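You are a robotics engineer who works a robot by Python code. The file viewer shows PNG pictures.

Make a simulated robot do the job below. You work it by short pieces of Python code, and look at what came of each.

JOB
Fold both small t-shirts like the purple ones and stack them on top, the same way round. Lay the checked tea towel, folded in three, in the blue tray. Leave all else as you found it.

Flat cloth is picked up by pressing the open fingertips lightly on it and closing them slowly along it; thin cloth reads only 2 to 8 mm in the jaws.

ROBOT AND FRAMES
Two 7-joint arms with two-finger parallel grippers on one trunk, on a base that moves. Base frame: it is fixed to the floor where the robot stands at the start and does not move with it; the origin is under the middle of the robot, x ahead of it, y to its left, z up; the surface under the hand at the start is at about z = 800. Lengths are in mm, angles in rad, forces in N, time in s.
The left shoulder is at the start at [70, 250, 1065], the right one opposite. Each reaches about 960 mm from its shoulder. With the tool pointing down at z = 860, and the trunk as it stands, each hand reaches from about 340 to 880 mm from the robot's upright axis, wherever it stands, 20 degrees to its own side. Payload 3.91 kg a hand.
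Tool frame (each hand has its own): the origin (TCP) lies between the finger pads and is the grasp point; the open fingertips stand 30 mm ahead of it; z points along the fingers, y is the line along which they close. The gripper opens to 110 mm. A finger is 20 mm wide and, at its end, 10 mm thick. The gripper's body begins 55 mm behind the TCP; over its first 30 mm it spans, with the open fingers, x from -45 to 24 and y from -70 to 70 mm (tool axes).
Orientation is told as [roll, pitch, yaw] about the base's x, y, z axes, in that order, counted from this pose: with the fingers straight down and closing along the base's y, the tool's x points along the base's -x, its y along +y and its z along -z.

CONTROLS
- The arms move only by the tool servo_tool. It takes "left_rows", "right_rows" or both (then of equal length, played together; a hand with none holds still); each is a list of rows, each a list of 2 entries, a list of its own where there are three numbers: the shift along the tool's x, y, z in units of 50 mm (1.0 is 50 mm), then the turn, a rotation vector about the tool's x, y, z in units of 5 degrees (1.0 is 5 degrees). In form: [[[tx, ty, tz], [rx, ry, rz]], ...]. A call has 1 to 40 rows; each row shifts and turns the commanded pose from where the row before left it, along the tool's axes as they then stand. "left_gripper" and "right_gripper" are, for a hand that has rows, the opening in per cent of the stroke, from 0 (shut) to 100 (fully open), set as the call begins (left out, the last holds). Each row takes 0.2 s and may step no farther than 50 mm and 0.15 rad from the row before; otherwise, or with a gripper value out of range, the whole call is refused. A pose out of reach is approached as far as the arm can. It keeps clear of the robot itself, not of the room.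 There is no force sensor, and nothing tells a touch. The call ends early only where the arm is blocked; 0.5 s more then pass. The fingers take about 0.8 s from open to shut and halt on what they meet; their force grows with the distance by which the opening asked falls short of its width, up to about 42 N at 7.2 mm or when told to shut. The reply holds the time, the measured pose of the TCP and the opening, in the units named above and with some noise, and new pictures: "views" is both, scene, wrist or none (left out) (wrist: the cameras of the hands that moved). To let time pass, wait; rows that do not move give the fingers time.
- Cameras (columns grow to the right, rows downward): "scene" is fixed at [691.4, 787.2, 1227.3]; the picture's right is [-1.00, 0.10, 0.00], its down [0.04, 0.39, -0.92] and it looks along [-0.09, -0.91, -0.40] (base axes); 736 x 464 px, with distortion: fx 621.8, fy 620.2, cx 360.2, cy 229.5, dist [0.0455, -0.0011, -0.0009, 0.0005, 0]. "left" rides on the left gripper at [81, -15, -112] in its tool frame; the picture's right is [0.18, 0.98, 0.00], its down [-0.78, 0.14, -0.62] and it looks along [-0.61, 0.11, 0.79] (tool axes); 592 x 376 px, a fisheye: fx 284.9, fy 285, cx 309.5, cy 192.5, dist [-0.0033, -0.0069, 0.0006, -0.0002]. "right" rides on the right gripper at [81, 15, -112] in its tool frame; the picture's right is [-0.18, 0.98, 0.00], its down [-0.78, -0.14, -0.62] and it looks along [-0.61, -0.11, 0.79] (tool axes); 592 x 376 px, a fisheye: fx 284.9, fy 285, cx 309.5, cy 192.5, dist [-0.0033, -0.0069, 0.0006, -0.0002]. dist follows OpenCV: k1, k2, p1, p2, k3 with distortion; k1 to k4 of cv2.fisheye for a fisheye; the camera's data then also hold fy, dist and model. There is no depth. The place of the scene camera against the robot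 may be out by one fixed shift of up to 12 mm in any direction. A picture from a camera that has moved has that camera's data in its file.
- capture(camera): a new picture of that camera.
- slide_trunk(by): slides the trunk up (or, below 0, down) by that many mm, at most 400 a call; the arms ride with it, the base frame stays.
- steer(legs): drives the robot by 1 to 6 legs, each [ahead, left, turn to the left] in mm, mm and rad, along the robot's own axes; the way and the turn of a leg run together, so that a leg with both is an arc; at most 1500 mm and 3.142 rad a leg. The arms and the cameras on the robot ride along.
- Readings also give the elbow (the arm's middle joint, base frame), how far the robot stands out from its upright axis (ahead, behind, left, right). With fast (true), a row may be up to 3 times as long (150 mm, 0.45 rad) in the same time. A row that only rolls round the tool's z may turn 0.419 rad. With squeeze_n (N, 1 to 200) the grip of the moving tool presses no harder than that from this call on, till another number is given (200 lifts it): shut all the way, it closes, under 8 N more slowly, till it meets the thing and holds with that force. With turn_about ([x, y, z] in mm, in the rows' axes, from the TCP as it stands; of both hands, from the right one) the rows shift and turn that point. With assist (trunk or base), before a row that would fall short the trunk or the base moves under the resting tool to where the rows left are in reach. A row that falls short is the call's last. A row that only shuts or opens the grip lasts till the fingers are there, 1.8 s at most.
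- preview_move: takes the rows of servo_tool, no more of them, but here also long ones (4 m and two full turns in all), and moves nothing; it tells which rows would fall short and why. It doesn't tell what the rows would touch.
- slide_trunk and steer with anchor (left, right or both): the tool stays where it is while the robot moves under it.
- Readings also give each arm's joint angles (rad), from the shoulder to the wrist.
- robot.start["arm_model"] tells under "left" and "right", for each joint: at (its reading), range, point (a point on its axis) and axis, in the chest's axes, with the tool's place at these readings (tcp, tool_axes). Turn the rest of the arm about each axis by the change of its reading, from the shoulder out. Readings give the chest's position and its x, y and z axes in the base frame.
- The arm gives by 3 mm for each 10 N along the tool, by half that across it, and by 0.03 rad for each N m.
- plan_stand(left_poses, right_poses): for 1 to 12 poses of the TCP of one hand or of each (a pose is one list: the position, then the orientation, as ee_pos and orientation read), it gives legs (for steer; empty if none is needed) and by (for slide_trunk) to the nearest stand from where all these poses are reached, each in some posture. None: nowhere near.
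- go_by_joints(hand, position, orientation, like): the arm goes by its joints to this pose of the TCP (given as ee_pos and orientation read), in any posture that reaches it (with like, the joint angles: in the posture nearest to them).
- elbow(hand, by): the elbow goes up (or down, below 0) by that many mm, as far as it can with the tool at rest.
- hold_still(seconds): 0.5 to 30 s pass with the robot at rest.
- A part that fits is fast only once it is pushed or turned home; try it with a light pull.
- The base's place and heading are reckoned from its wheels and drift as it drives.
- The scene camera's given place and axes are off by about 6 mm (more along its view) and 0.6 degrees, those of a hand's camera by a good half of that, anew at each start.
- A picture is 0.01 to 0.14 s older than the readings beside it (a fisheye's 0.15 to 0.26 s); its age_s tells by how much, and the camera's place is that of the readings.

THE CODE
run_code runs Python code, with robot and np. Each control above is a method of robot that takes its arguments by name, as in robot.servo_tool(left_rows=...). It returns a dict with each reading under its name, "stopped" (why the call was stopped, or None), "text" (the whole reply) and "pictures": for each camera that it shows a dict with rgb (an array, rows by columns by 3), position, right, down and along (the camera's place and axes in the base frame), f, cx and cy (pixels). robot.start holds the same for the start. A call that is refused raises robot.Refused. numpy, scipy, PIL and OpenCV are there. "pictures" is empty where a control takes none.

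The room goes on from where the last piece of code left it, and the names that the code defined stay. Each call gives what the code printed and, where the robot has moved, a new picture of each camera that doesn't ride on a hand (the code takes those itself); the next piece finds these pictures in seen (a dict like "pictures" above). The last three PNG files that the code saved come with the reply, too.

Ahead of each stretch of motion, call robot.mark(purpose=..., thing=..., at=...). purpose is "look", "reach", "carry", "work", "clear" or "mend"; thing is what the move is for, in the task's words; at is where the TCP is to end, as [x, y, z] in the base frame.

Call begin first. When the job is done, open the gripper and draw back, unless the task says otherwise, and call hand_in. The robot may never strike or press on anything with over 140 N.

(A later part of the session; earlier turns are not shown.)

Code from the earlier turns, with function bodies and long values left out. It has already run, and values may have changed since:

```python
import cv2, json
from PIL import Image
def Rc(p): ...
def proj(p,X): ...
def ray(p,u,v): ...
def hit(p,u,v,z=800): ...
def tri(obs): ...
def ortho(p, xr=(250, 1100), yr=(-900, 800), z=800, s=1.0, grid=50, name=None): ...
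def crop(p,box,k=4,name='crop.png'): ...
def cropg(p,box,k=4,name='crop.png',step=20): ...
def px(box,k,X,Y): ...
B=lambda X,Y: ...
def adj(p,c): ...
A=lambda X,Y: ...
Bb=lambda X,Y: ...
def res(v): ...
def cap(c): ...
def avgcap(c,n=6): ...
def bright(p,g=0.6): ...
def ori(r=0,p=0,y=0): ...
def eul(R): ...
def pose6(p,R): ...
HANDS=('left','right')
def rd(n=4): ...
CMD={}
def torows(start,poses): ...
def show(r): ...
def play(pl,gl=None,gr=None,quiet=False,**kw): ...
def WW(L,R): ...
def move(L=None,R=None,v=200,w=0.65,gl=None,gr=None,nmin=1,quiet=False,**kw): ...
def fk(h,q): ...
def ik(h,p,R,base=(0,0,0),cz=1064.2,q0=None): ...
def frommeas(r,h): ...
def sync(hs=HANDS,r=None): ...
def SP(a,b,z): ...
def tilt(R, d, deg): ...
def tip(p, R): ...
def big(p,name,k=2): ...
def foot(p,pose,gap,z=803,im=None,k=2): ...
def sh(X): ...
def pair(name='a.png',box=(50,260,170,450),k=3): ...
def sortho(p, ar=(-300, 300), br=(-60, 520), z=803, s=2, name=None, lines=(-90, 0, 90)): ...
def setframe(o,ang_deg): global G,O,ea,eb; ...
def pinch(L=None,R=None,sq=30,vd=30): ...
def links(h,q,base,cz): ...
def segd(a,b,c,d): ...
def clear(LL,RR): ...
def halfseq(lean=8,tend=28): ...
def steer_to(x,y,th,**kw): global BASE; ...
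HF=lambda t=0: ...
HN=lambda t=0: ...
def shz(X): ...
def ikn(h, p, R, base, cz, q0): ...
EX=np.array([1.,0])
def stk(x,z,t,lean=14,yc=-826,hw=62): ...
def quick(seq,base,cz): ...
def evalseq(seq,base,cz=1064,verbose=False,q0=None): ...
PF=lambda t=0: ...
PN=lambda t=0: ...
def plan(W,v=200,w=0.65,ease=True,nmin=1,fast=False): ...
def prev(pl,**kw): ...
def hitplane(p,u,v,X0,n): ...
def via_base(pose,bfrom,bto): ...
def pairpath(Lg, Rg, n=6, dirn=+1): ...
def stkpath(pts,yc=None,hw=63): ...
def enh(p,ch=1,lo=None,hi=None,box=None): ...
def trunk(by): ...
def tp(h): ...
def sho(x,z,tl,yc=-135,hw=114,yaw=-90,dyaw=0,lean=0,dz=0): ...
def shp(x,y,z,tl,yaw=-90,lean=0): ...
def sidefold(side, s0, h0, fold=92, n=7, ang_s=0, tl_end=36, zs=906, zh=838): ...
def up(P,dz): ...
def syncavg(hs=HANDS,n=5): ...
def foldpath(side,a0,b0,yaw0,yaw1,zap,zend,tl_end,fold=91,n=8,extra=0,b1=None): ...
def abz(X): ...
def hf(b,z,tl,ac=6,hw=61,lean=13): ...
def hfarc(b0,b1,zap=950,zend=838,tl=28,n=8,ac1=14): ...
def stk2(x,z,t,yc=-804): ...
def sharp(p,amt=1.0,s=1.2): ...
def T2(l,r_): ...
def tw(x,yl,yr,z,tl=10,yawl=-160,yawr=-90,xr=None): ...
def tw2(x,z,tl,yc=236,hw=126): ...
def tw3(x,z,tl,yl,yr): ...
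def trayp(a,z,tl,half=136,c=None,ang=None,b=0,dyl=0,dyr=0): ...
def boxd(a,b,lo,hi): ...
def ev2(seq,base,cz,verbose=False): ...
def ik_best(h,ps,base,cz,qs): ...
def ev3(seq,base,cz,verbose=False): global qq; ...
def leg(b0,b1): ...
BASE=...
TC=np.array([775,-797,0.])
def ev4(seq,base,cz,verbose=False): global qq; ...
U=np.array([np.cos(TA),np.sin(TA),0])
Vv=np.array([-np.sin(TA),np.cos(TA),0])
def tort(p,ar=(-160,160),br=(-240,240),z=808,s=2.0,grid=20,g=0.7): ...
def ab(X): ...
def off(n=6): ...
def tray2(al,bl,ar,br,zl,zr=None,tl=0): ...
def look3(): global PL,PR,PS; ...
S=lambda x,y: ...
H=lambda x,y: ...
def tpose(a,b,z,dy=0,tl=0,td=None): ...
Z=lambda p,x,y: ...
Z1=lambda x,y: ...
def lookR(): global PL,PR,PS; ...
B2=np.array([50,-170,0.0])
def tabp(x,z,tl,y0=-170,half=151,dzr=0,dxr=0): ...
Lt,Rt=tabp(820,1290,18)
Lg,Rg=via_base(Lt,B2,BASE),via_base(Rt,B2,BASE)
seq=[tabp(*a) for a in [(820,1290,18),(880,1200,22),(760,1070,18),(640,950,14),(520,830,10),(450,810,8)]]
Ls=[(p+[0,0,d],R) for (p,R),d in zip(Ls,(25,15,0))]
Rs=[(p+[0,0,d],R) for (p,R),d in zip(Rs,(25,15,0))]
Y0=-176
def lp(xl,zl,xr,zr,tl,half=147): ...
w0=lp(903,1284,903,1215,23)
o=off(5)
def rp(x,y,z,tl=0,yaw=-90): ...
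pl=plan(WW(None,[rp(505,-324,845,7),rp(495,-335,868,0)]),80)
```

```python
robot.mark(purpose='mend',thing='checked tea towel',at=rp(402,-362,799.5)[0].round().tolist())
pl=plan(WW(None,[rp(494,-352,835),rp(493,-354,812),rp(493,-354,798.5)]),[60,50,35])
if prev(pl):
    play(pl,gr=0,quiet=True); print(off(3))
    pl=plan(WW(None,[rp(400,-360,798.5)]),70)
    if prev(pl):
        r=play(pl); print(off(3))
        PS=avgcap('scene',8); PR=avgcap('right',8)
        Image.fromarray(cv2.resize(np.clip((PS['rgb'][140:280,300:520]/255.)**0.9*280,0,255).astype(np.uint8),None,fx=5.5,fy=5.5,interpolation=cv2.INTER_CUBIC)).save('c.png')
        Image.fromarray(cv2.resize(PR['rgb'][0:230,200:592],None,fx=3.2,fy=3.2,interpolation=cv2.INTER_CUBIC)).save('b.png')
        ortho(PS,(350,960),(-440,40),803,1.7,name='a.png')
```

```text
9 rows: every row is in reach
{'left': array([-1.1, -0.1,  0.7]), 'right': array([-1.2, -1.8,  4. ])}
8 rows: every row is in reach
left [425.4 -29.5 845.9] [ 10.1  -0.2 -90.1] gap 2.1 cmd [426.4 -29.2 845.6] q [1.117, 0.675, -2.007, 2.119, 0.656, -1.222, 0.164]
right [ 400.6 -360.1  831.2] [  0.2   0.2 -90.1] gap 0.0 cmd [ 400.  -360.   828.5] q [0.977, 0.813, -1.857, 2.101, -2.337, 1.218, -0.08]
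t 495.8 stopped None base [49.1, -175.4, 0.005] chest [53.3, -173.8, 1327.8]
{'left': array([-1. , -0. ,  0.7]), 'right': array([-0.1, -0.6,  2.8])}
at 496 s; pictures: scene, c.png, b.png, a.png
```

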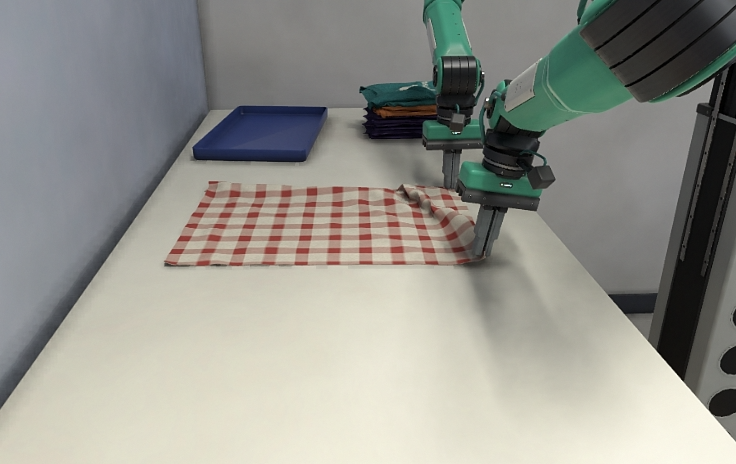

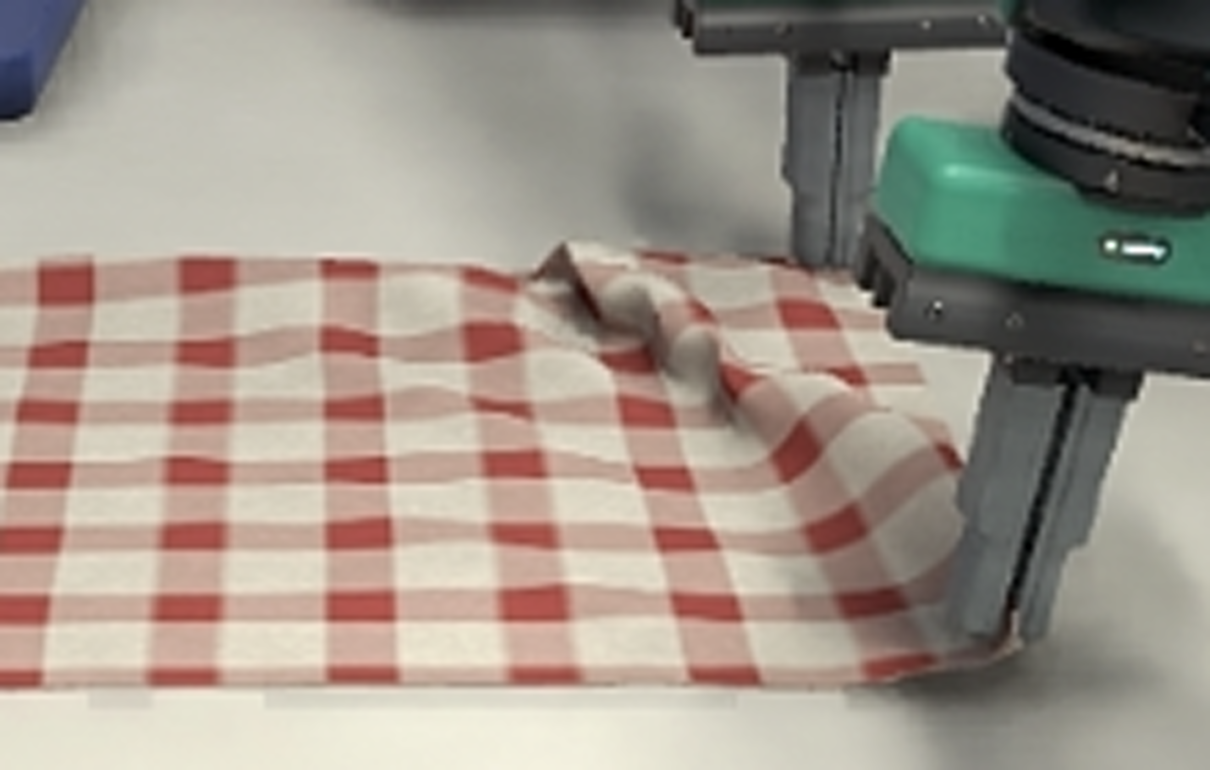

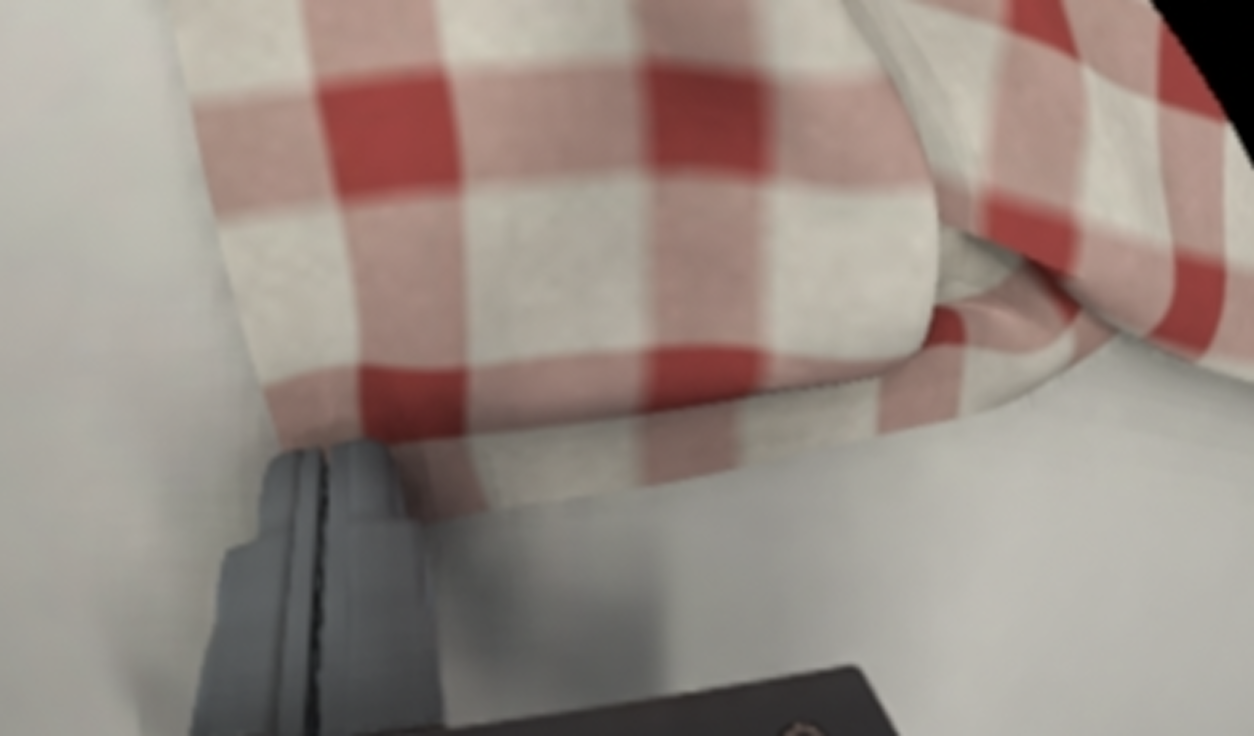

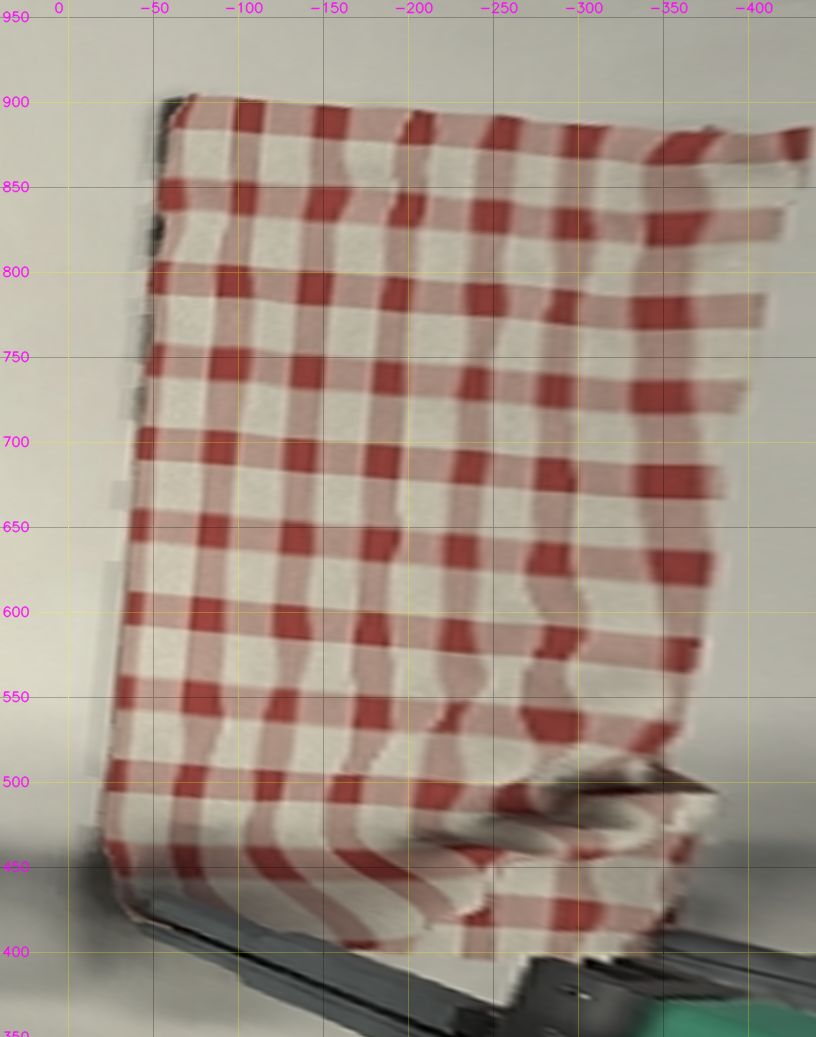

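```python
robot.mark(purpose='mend',thing='checked tea towel',at=rp(420,-358,799)[0].round().tolist())
move(R=[rp(403,-360,814)],v=60,quiet=True)
pl=plan(WW(None,[rp(420,-358,838)]),60,nmin=3)
if prev(pl):
    r=play(pl,gr=50); print(off(4))
    PR=avgcap('right',8)
    Image.fromarray(cv2.resize(PR['rgb'][0:230,150:500],None,fx=3.5,fy=3.5,interpolation=cv2.INTER_CUBIC)).save('b.png')
    ortho(PR,(360,540),(-410,-270),803,5,grid=10,name='a.png')
```

```text
3 rows: every row is in reach
left [425.5 -29.7 845.9] [ 10.   -0.2 -90.1] gap 2.1 cmd [426.4 -29.2 845.6] q [1.117, 0.677, -2.007, 2.119, 0.654, -1.223, 0.164]
right [ 417.2 -358.5  867.6] [  0.2   0.2 -90. ] gap 50.4 cmd [ 420. -358.  868.] q [1.04, 0.824, -1.813, 2.143, -2.25, 1.272, -0.105]
t 497.7 stopped None base [49.1, -175.4, 0.003] chest [53.2, -172.8, 1328.2]
{'left': array([-0.9, -0.3,  0.8]), 'right': array([-2.9, -0.6,  1.2])}
at 498 s; pictures: scene, b.png, a.png
```

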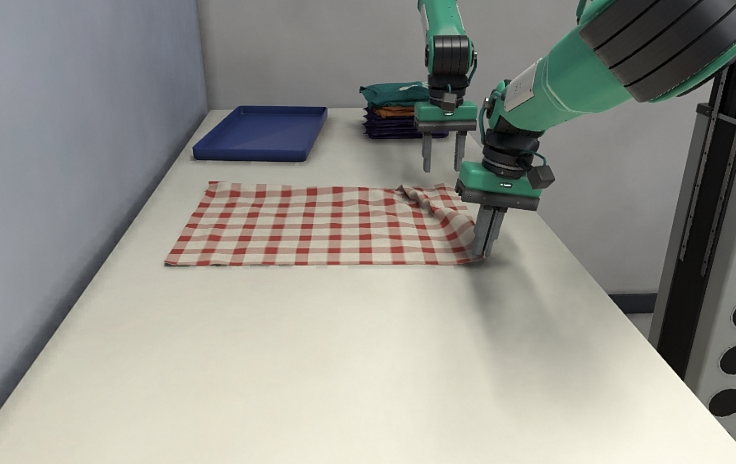

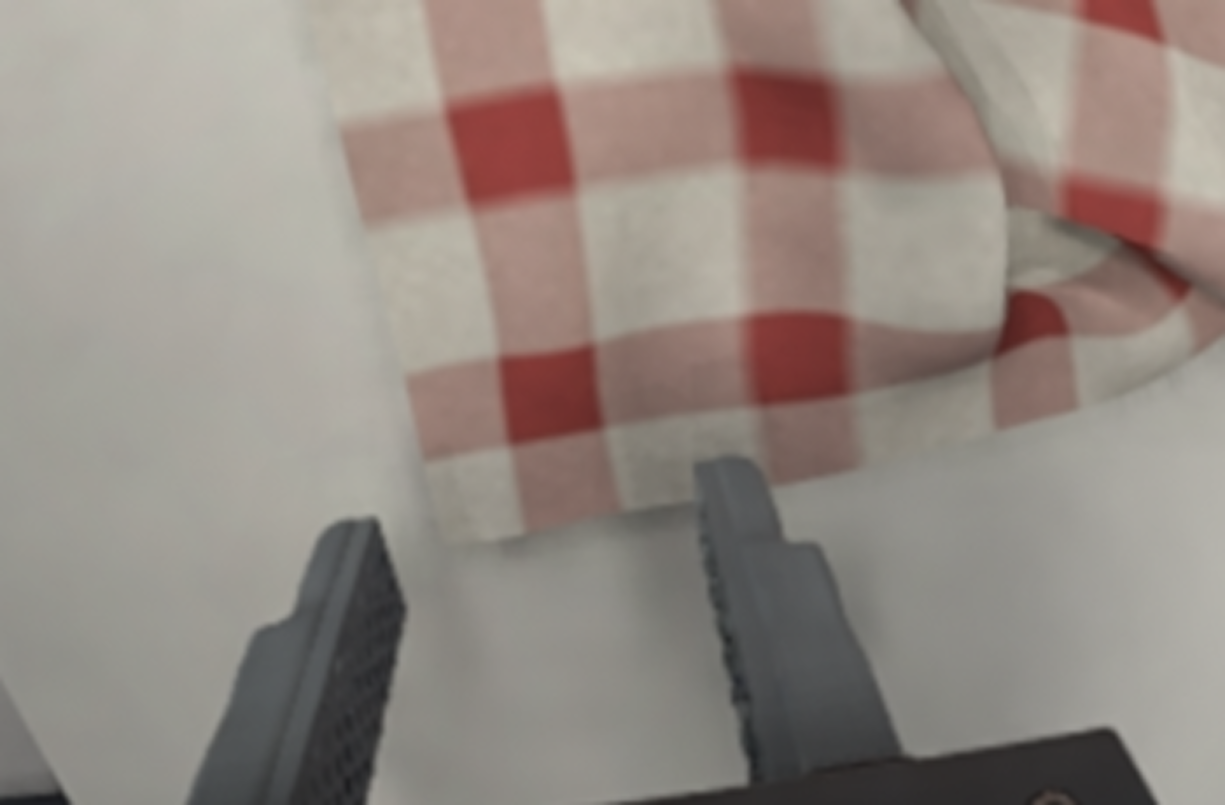

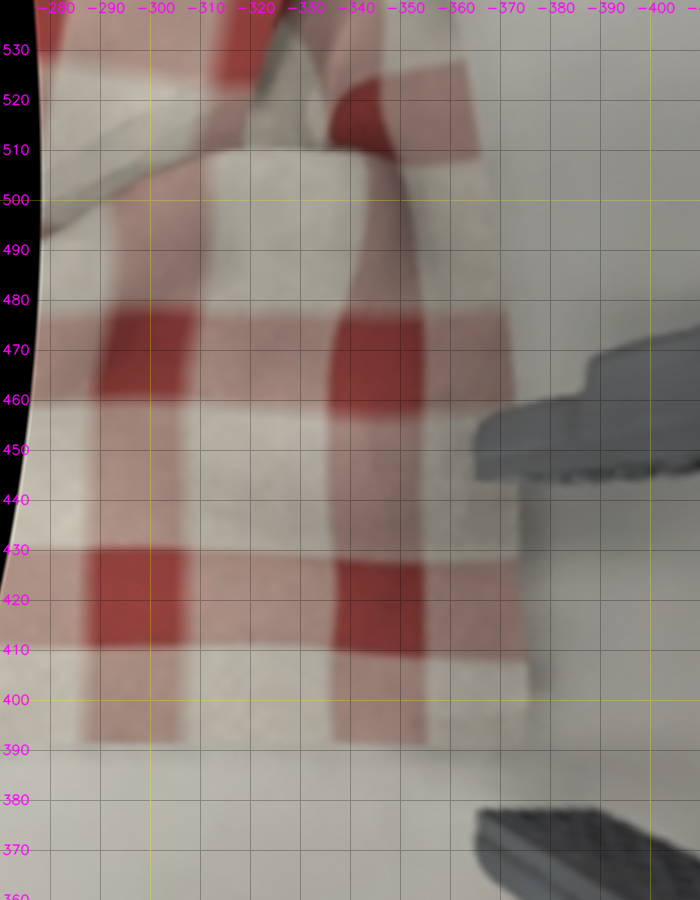

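```python
wr=rp(424.5,-359.5,797.5)
robot.mark(purpose='mend',thing='checked tea towel',at=wr[0].round().tolist())
pl=plan(WW(None,[rp(424.5,-359.5,815),wr]),[45,30])
if prev(pl):
    play(pl,quiet=True); print(off(3))
    PR=avgcap('right',3); a0=PR['rgb'][0:230,150:450]
    r=move(R=[wr],gr=0,nmin=3,squeeze_n=35)
    PR=avgcap('right',3); PS=avgcap('scene',4)
    Image.fromarray(cv2.resize(np.hstack([a0,PR['rgb'][0:230,150:450]]),None,fx=2.4,fy=2.4,interpolation=cv2.INTER_CUBIC)).save('b.png')
```

```text
7 rows: every row is in reach
{'left': array([-1.2, -0.1,  0.9]), 'right': array([-2.1, -0.5,  4.3])}
left [425.4 -29.4 845.8] [ 10.   -0.2 -90.1] gap 2.1 cmd [426.4 -29.2 845.6] q [1.117, 0.675, -2.007, 2.119, 0.656, -1.222, 0.164]
right [ 423.7 -360.2  831. ] [  0.    0.2 -90. ] gap 2.8 cmd [ 424.5 -359.5  827.5] q [0.988, 0.801, -1.824, 2.051, -2.286, 1.21, -0.138]
t 501.5 stopped None base [49.1, -175.4, 0.005] chest [53.8, -172.6, 1327.9]
at 502 s; pictures: scene, b.png
```

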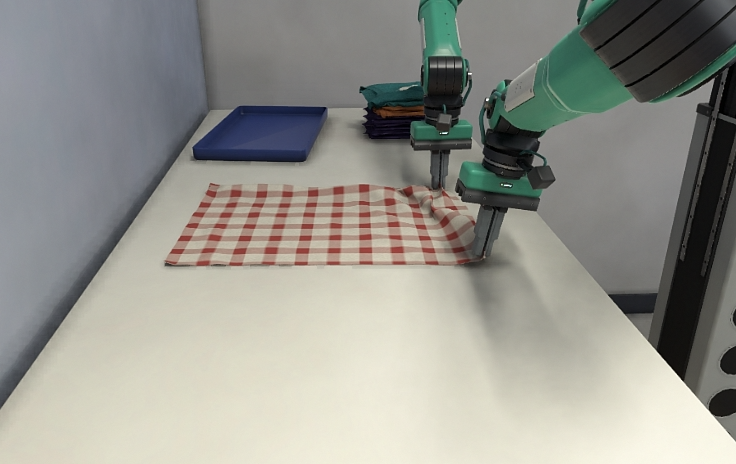

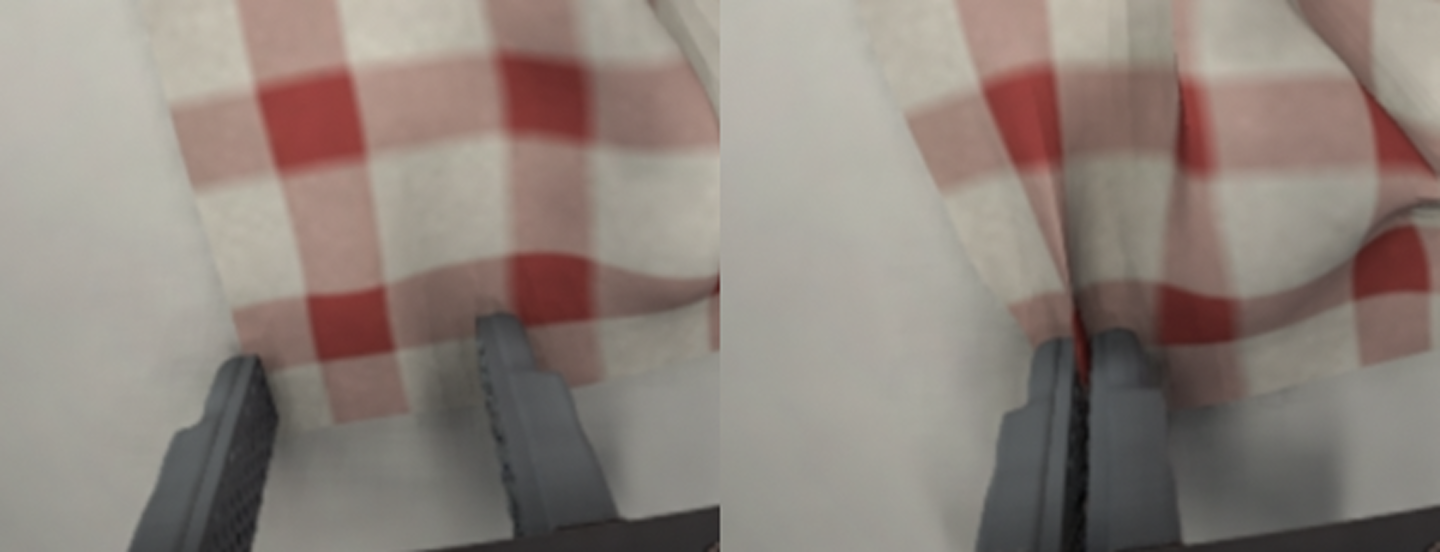

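```python
ZP=[(100,1290,30),(88,1268,29),(0,1186,15),(-88,1102,0),(0,1018,14),(88,932,28),(30,876,22),(-30,818,18),(-45,880,12)]
seq=[trayp(*a,half=171) for a in ZP]
for b,cz in [((100,-400,-0.40),1270),((105,-405,-0.38),1270),((105,-405,-0.38),1328),((110,-410,-0.38),1300)]:
    print(b,cz,ev3(seq,np.array(b),cz))
ev3(seq,np.array((105,-405,-0.38)),1270,True)
```

```text
(100, -400, -0.4) 1270 (179, 0.0, -992, 78, np.float64(0.38))
(105, -405, -0.38) 1270 (179, 0.0, -1003, 78, np.float64(0.41))
(105, -405, -0.38) 1328 (179, 0.0, -1005, 78, np.float64(0.48))
(110, -410, -0.38) 1300 (179, 0.0, -1012, 78, np.float64(0.45))
[ 1.85  0.15 -1.5   0.91  1.3  -1.53 -0.62] [ 1.87  0.32 -1.62  0.57 -1.48  1.31 -1.52] [ 636. -306. 1384.] [ 385. -901. 1383.] 339
[ 1.86  0.18 -1.58  0.99  1.36 -1.5  -0.55] [ 1.85  0.38 -1.65  0.7  -1.48  1.29 -1.46] [ 639. -293. 1386.] [ 369. -922. 1376.] 339
[ 1.81  0.26 -1.63  1.24  1.55 -1.55 -0.39] [ 1.8   0.56 -1.66  1.05 -1.49  1.45 -1.3 ] [ 651. -263. 1364.] [ 324. -974. 1349.] 335
[ 1.71  0.31 -1.65  1.41  1.71 -1.56 -0.27] [ 1.69  0.68 -1.65  1.25 -1.48  1.6  -1.21] [ 661. -247. 1324.] [  293. -1003.  1309.] 264
[ 1.55  0.28 -1.65  1.28  1.35 -1.4  -0.33] [ 1.55  0.58 -1.65  1.09 -1.62  1.25 -1.26] [ 662. -261. 1263.] [ 326. -982. 1262.] 205
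[ 1.39  0.2  -1.65  1.04  1.01 -1.17 -0.37] [ 1.4   0.41 -1.65  0.76 -1.66  0.87 -1.39] [ 650. -290. 1198.] [ 370. -934. 1205.] 190
[ 1.31  0.23 -1.65  1.15  1.02 -1.21 -0.3 ] [ 1.33  0.51 -1.65  0.93 -1.73  0.92 -1.29] [ 646. -275. 1167.] [ 339. -959. 1184.] 133
[ 1.21  0.25 -1.65  1.24  0.97 -1.22 -0.22] [ 1.24  0.59 -1.65  1.08 -1.81  0.92 -1.2 ] [ 636. -263. 1130.] [ 305. -978. 1159.] 78
[ 1.28  0.28 -1.6   1.32  1.12 -1.35 -0.26] [ 1.34  0.63 -1.65  1.16 -1.73  1.11 -1.21] [ 648. -255. 1161.] [ 302. -991. 1194.] 78
at 502 s; pictures: none, as the robot has not moved
```

```python
o=off(4); o['right'][2]=1.0
for h in HANDS: CMD[h]=(CMD[h][0]+o[h],CMD[h][1])
BT=np.array([98,-394,-0.40])
Lt,Rt=trayp(-20,1318,12,half=171)
Lg,Rg=via_base(Lt,BT,BASE),via_base(Rt,BT,BASE); print(Lg[0].round(),Rg[0].round())
Y0=-196
a=lp(440,850,438,850,8,half=168); b=lp(560,985,560,985,10,half=170.5); c=lp(690,1130,690,1130,12,half=171)
sv=dict(CMD); CMD['left'],CMD['right']=c; Ls,Rs=pairpath(Lg,Rg,3); CMD.update(sv)
pl=plan(WW([a[0],b[0],c[0]]+Ls,[a[1],b[1],c[1]]+Rs),[90,190,190,170,140,110])
print(np.round([np.linalg.norm((l[0]+30*l[1][:,2])-(r_[0]+30*r_[1][:,2])) for l,r_ in zip(pl['left'],pl['right'])]))
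if prev(pl):
    robot.mark(purpose='carry',thing='checked tea towel',at=Lg[0].round().tolist())
    r=play(pl); print(off(4))
    PS=avgcap('scene',2); PL=avgcap('left',2); PR=avgcap('right',2)
    Image.fromarray(cv2.resize(np.clip((PS['rgb'][0:260,120:380]/255.)**0.8*290,0,255).astype(np.uint8),None,fx=4,fy=4,interpolation=cv2.INTER_CUBIC)).save('c.png')
    Image.fromarray(np.hstack([PL['rgb'],PR['rgb']])).save('b.png')
```

```text
[ 765. -120. 1347.] [ 844. -453. 1347.]
[333. 334. 335. 337. 338. 339. 340. 341. 341. 341. 342. 342. 342. 342.
 342. 342. 342. 342. 342. 342. 342. 342. 342. 342.]
24 rows: every row is in reach
left [ 766.3 -118.9 1349.7] [ 12.1   0.1 -76.8] gap 2.1 cmd [ 765.1 -120.3 1347.3] q [1.899, 0.248, -1.557, 1.159, 1.628, -1.695, -0.428]
right [ 845.6 -453.6 1346.6] [ 12.    0.  -76.8] gap 2.3 cmd [ 844.1 -453.1 1347.3] q [1.801, 0.471, -1.41, 0.89, -1.621, 1.695, -1.384]
t 507.5 stopped None base [49.1, -175.4, 0.003] chest [55.4, -173.9, 1328.4]
{'left': array([1.5, 1.9, 2.8]), 'right': array([ 1.2, -0.2, -0.5])}
at 508 s; pictures: scene, c.png, b.png
```

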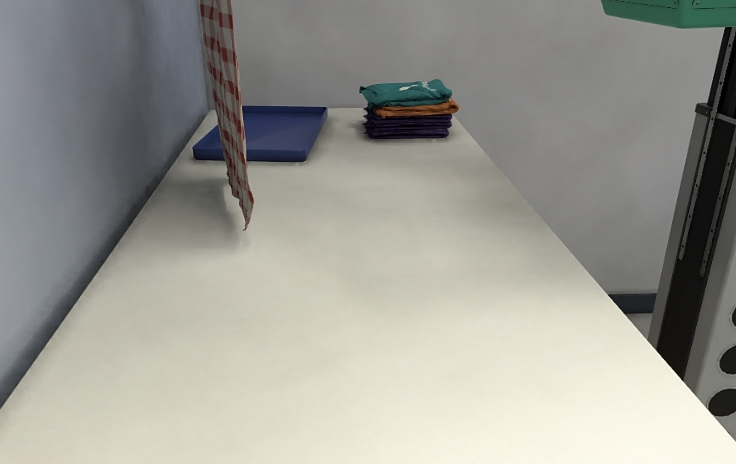

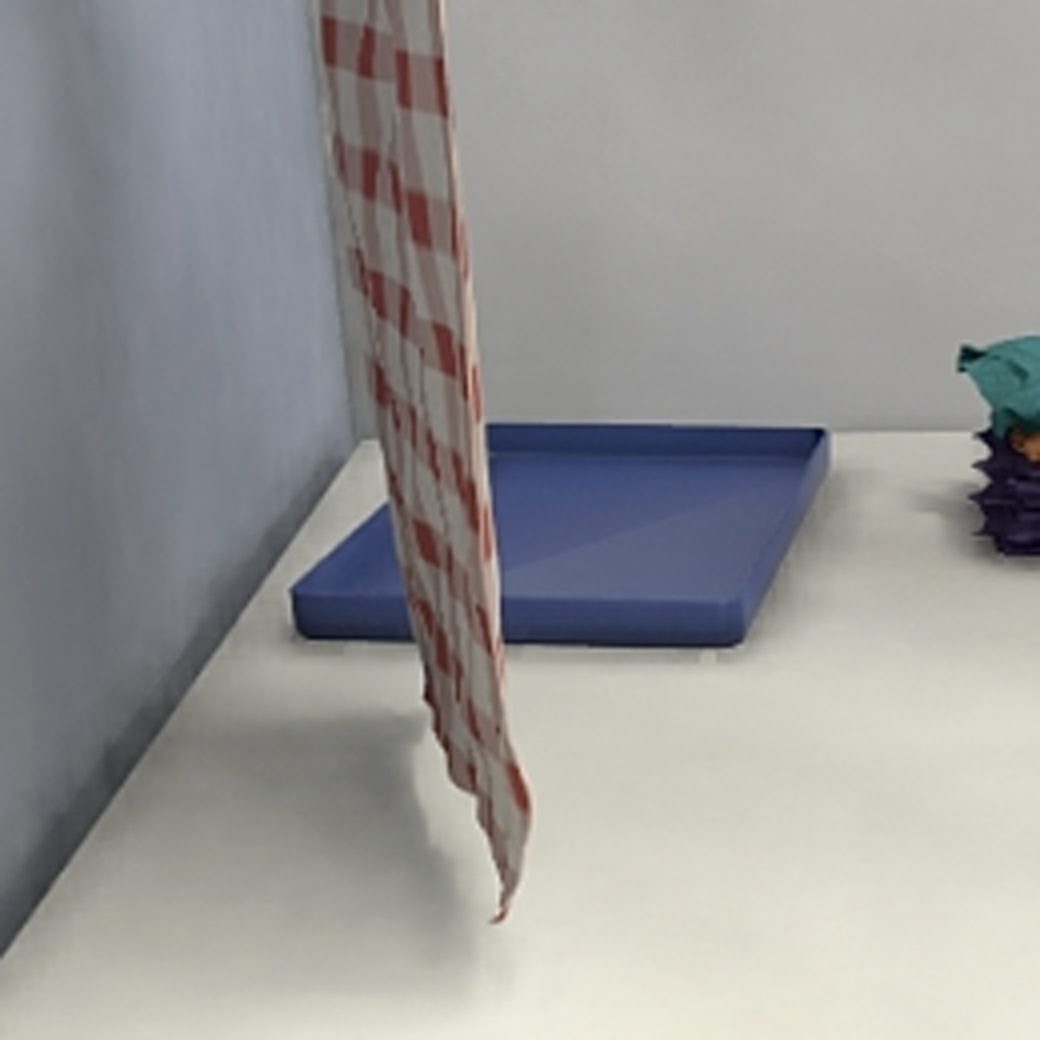

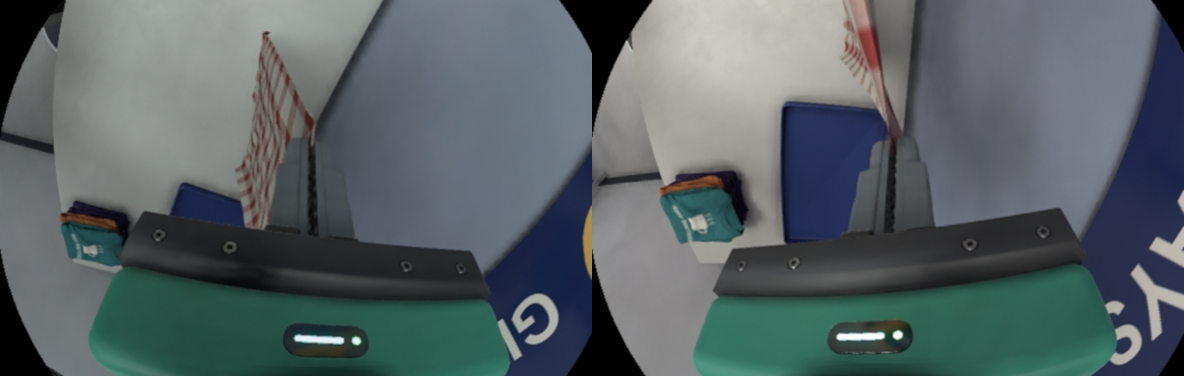

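```python
PS=avgcap('scene',4);PL=avgcap('left',3);PR=avgcap('right',3)
Image.fromarray(cv2.resize(np.clip((PS['rgb']/255.)**0.8*280,0,255).astype(np.uint8),None,fx=2,fy=2,interpolation=cv2.INTER_CUBIC)).save('a.png')
Image.fromarray(np.clip((np.hstack([PL['rgb'],PR['rgb']])/255.)**0.7*280,0,255).astype(np.uint8)).save('b.png')
try: print(ZP)
except Exception as e: print(e)
```

```text
[(100, 1290, 30), (88, 1268, 29), (0, 1186, 15), (-88, 1102, 0), (0, 1018, 14), (88, 932, 28), (30, 876, 22), (-30, 818, 18), (-45, 880, 12)]
at 508 s; pictures: a.png, b.png
```

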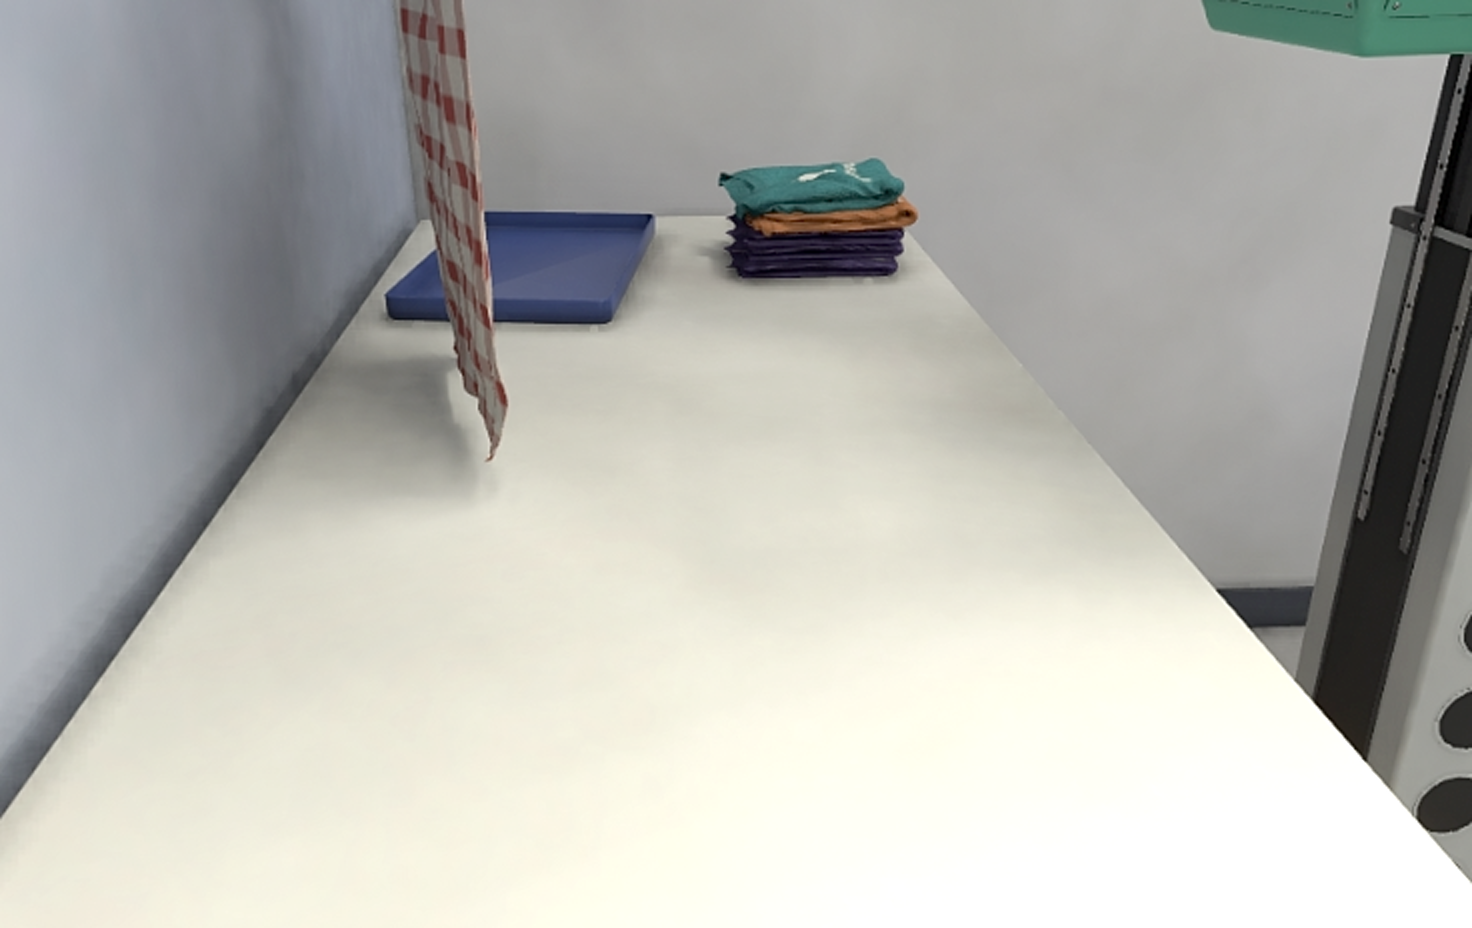

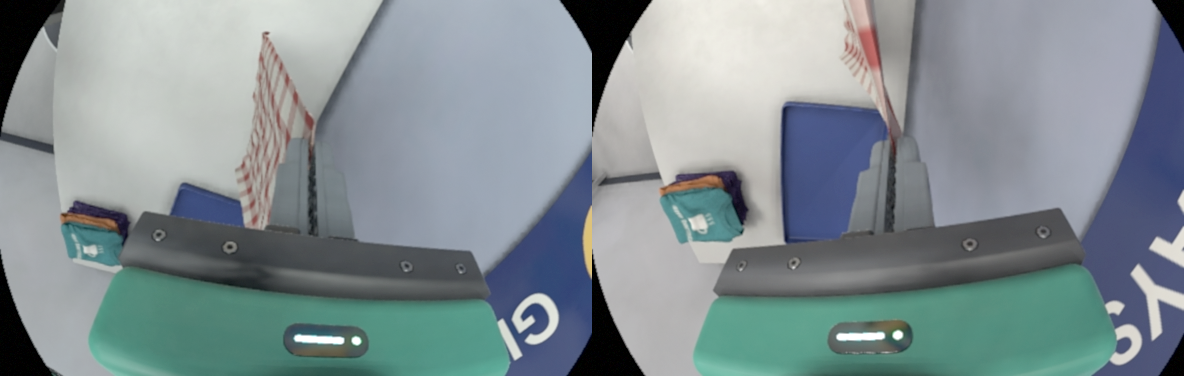

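```python
g=trayp(-20,1318,12,half=171)
robot.mark(purpose="carry",thing="checked tea towel",at=[float(x) for x in (g[0][0]+g[1][0])/2])
r=steer_to(*BT)
print(BASE,{h:ab(CMD[h][0]+30*CMD[h][1][:,2]) for h in HANDS})
PS=avgcap('scene',4);PL=avgcap('left',3);PR=avgcap('right',3)
Image.fromarray(np.clip((np.hstack([PL['rgb'],PR['rgb']])/255.)**0.7*280,0,255).astype(np.uint8)).save('b.png')
```

```text
left [ 776.9 -620.4 1349.3] [ 12.1   0.1 -99.6] gap 2.1 cmd [ 776.9 -620.4 1349.3] q [1.899, 0.248, -1.557, 1.159, 1.628, -1.695, -0.426]
right [ 719.7 -958.4 1347.1] [ 12.   -0.1 -99.4] gap 2.3 cmd [ 719.7 -958.4 1347.1] q [1.801, 0.471, -1.41, 0.892, -1.62, 1.696, -1.384]
t 510.2 stopped None base [99.5, -393.8, -0.407] chest [102.2, -396.5, 1329.6]
[  99.0106     -394.365        -0.40518428] {'left': array([ -21.3,  174.5, 1320. ]), 'right': array([ -21.4, -168.4, 1317.8])}
at 511 s; pictures: scene, b.png
```

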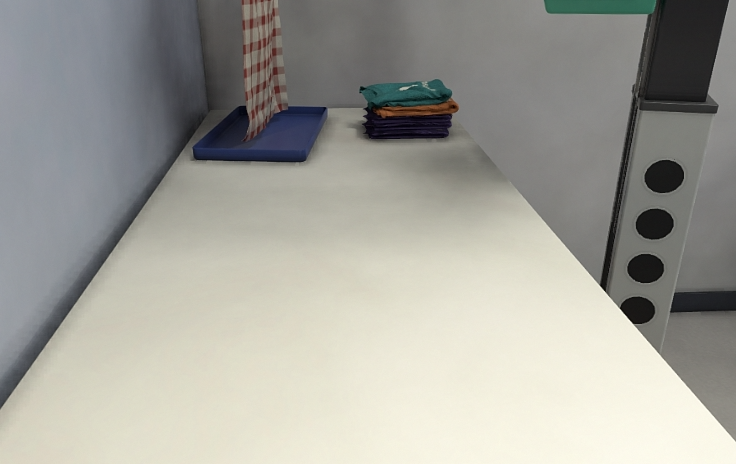

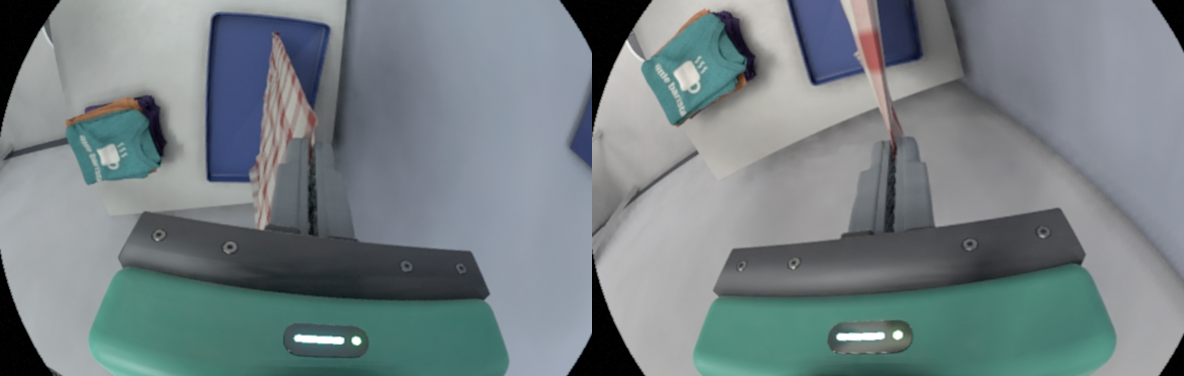

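```python
PS=avgcap('scene',6);PL=avgcap('left',4);PR=avgcap('right',4)
a=tort(PL,ar=(-180,180),br=(-260,260),z=831,s=1.6); b=tort(PR,ar=(-180,180),br=(-260,260),z=831,s=1.6)
Image.fromarray(np.vstack([a,b])).save('a.png')
Image.fromarray(cv2.resize(np.clip((PS['rgb'][0:170,180:340]/255.)**0.75*290,0,255).astype(np.uint8),None,fx=6,fy=6,interpolation=cv2.INTER_CUBIC)).save('c.png')
print(off())
```

```text
{'left': array([-0.7,  0.8, -0.3]), 'right': array([ 0.6, -0.1, -0.6])}
at 513 s; pictures: a.png, c.png
```

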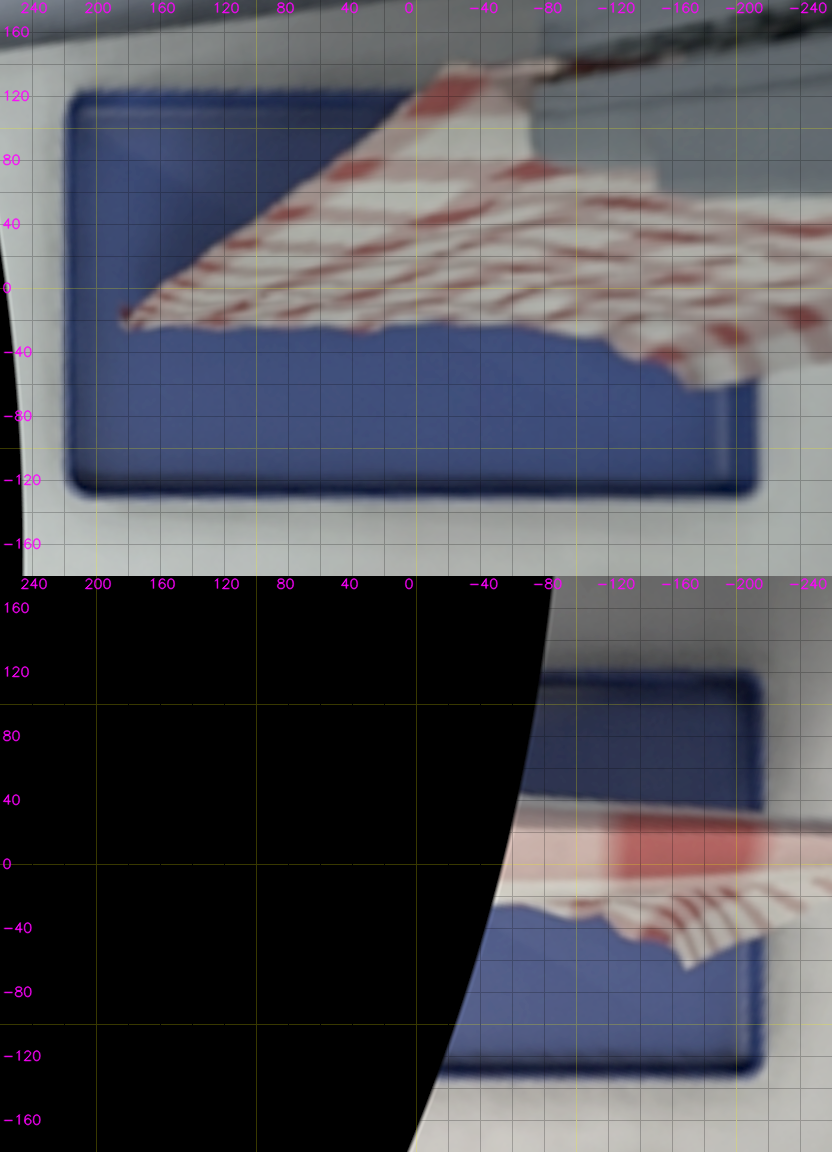

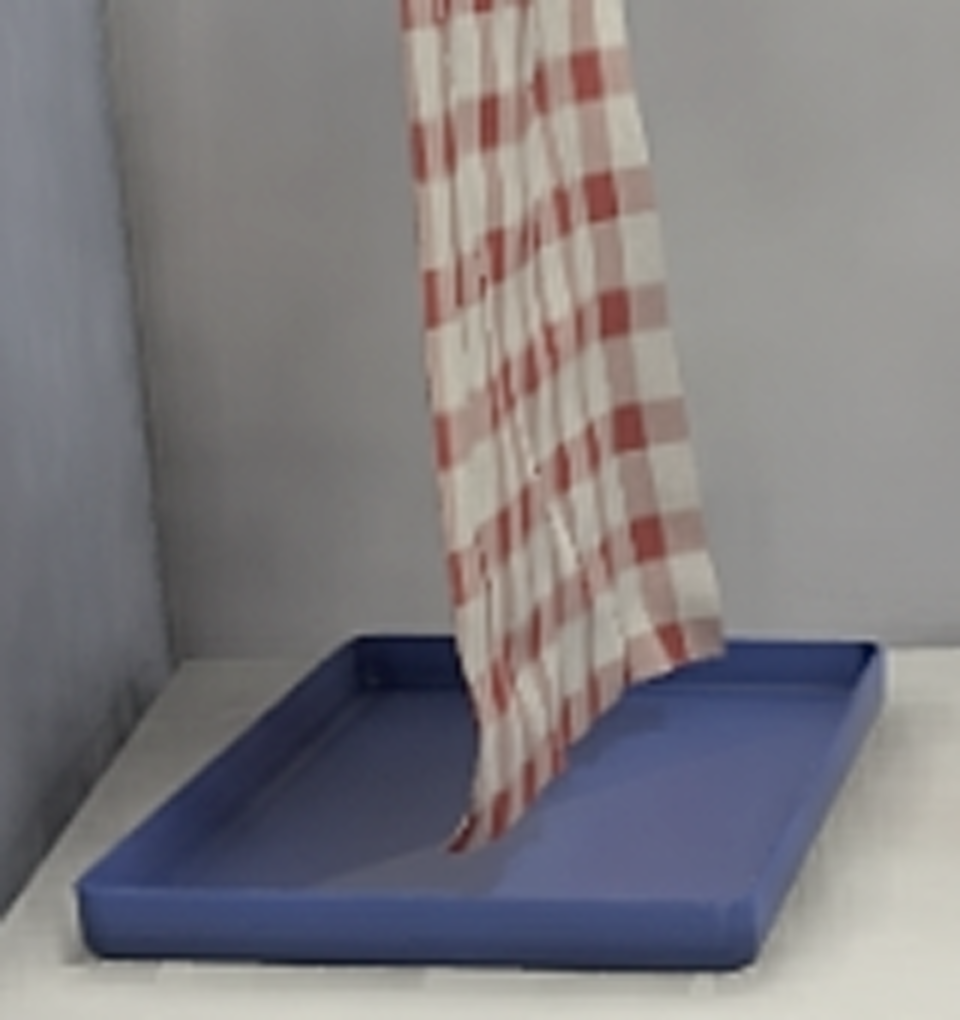

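```python
TC=TC-4*U+1*Vv
def ZZ(l,b=-2): 
    P=[trayp(a,z,t,half=171,b=b) for a,z,t in l]; return [p[0] for p in P],[p[1] for p in P]
L,R=ZZ([(45,1312,21),(102,1290,30),(92,1268,29),(0,1186,15),(-88,1102,0),(0,1018,14),(88,932,28),(30,876,22),(-30,818,18),(-45,880,12)])
pl=plan(WW(L,R),200); prev(pl)
```

```text
22 rows: every row is in reach
at 513 s; pictures: scene
```

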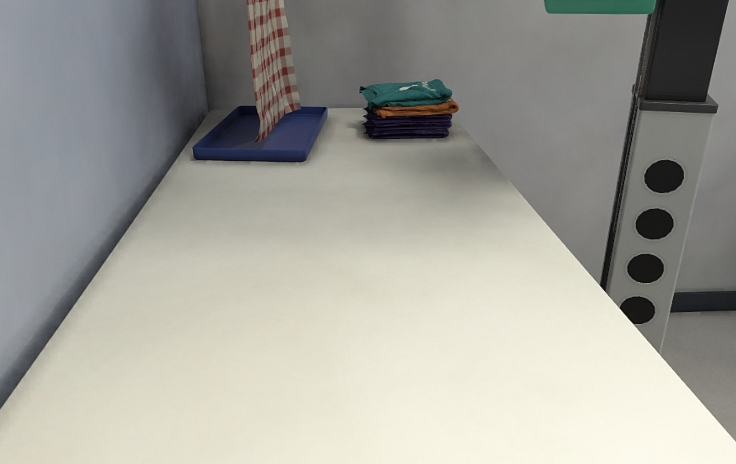

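```python
print(ev4(list(zip(L,R)),BASE,1329.6,True))
L,R=ZZ([(45,1312,21),(100,1292,30)])
robot.mark(purpose="work",thing="checked tea towel",at=[float(x) for x in (L[-1][0]+R[-1][0])/2])
pl=plan(WW(L,R),80)
if prev(pl): play(pl)
def lookT():
    global PS,PL,PR
    PS=avgcap('scene',4);PL=avgcap('left',3);PR=avgcap('right',3)
    a=tort(PL,ar=(-160,160),br=(-250,250),z=806,s=1.7); b=tort(PR,ar=(-160,160),br=(-250,250),z=806,s=1.7)
    Image.fromarray(np.vstack([a,b])).save('a.png')
    Image.fromarray(np.clip((np.hstack([PL['rgb'],PR['rgb']])/255.)**0.7*280,0,255).astype(np.uint8)).save('b.png')
    Image.fromarray(cv2.resize(np.clip((PS['rgb'][0:170,180:340]/255.)**0.75*290,0,255).astype(np.uint8),None,fx=6,fy=6,interpolation=cv2.INTER_CUBIC)).save('c.png')
lookT()
```

```text
[ 1.89  0.22 -1.63  1.06  1.52 -1.55 -0.5 ] [ 1.81  0.39 -1.51  0.72 -1.57  1.47 -1.46] [ 636. -282. 1454.] [ 354. -920. 1420.] 395
[ 1.83  0.19 -1.65  0.99  1.35 -1.42 -0.53] [ 1.76  0.3  -1.54  0.57 -1.56  1.25 -1.53] [ 640. -293. 1432.] [ 378. -897. 1405.] 388
[ 1.81  0.22 -1.65  1.04  1.34 -1.42 -0.49] [ 1.76  0.36 -1.63  0.67 -1.51  1.22 -1.48] [ 645. -285. 1422.] [ 365. -913. 1403.] 388
[ 1.73  0.29 -1.65  1.28  1.48 -1.49 -0.34] [ 1.71  0.54 -1.65  1.02 -1.53  1.37 -1.32] [ 656. -259. 1391.] [ 316. -965. 1377.] 347
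[ 1.61  0.32 -1.65  1.41  1.62 -1.51 -0.25] [ 1.6   0.64 -1.65  1.2  -1.53  1.52 -1.25] [ 662. -248. 1344.] [ 287. -989. 1339.] 263
[ 1.45  0.28 -1.65  1.24  1.27 -1.35 -0.32] [ 1.46  0.52 -1.65  0.98 -1.63  1.17 -1.32] [ 657. -264. 1285.] [ 324. -960. 1290.] 202
[ 1.3   0.17 -1.65  0.94  0.96 -1.1  -0.37] [ 1.31  0.27 -1.65  0.5  -1.56  0.8  -1.57] [ 636. -300. 1223.] [ 380. -885. 1230.] 190
[ 1.22  0.2  -1.65  1.03  0.96 -1.13 -0.31] [ 1.25  0.39 -1.65  0.71 -1.67  0.84 -1.43] [ 630. -287. 1193.] [ 346. -917. 1209.] 130
[ 1.12  0.21 -1.65  1.11  0.92 -1.14 -0.24] [ 1.16  0.48 -1.65  0.87 -1.77  0.83 -1.33] [ 617. -276. 1157.] [ 310. -938. 1185.] 74
[ 1.2   0.26 -1.6   1.22  1.07 -1.27 -0.27] [ 1.26  0.54 -1.65  0.99 -1.73  1.03 -1.3 ] [ 634. -263. 1188.] [ 304. -959. 1221.] 74
(179, 0.0, -989, 74, np.float64(0.45))
9 rows: every row is in reach
left [ 883.2 -642.4 1316.6] [ 29.9   0.  -99.5] gap 2.1 cmd [ 883.2 -642.9 1318. ] q [1.845, 0.187, -1.655, 0.979, 1.36, -1.419, -0.531]
right [ 827.1 -980.1 1318.1] [ 30.    0.  -99.6] gap 2.3 cmd [ 826.2 -980.1 1318. ] q [1.735, 0.307, -1.386, 0.578, -1.702, 1.299, -1.534]
t 515.7 stopped None base [99.6, -393.5, -0.407] chest [102.7, -395.2, 1328.8]
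at 516 s; pictures: scene, a.png, b.png, c.png
```

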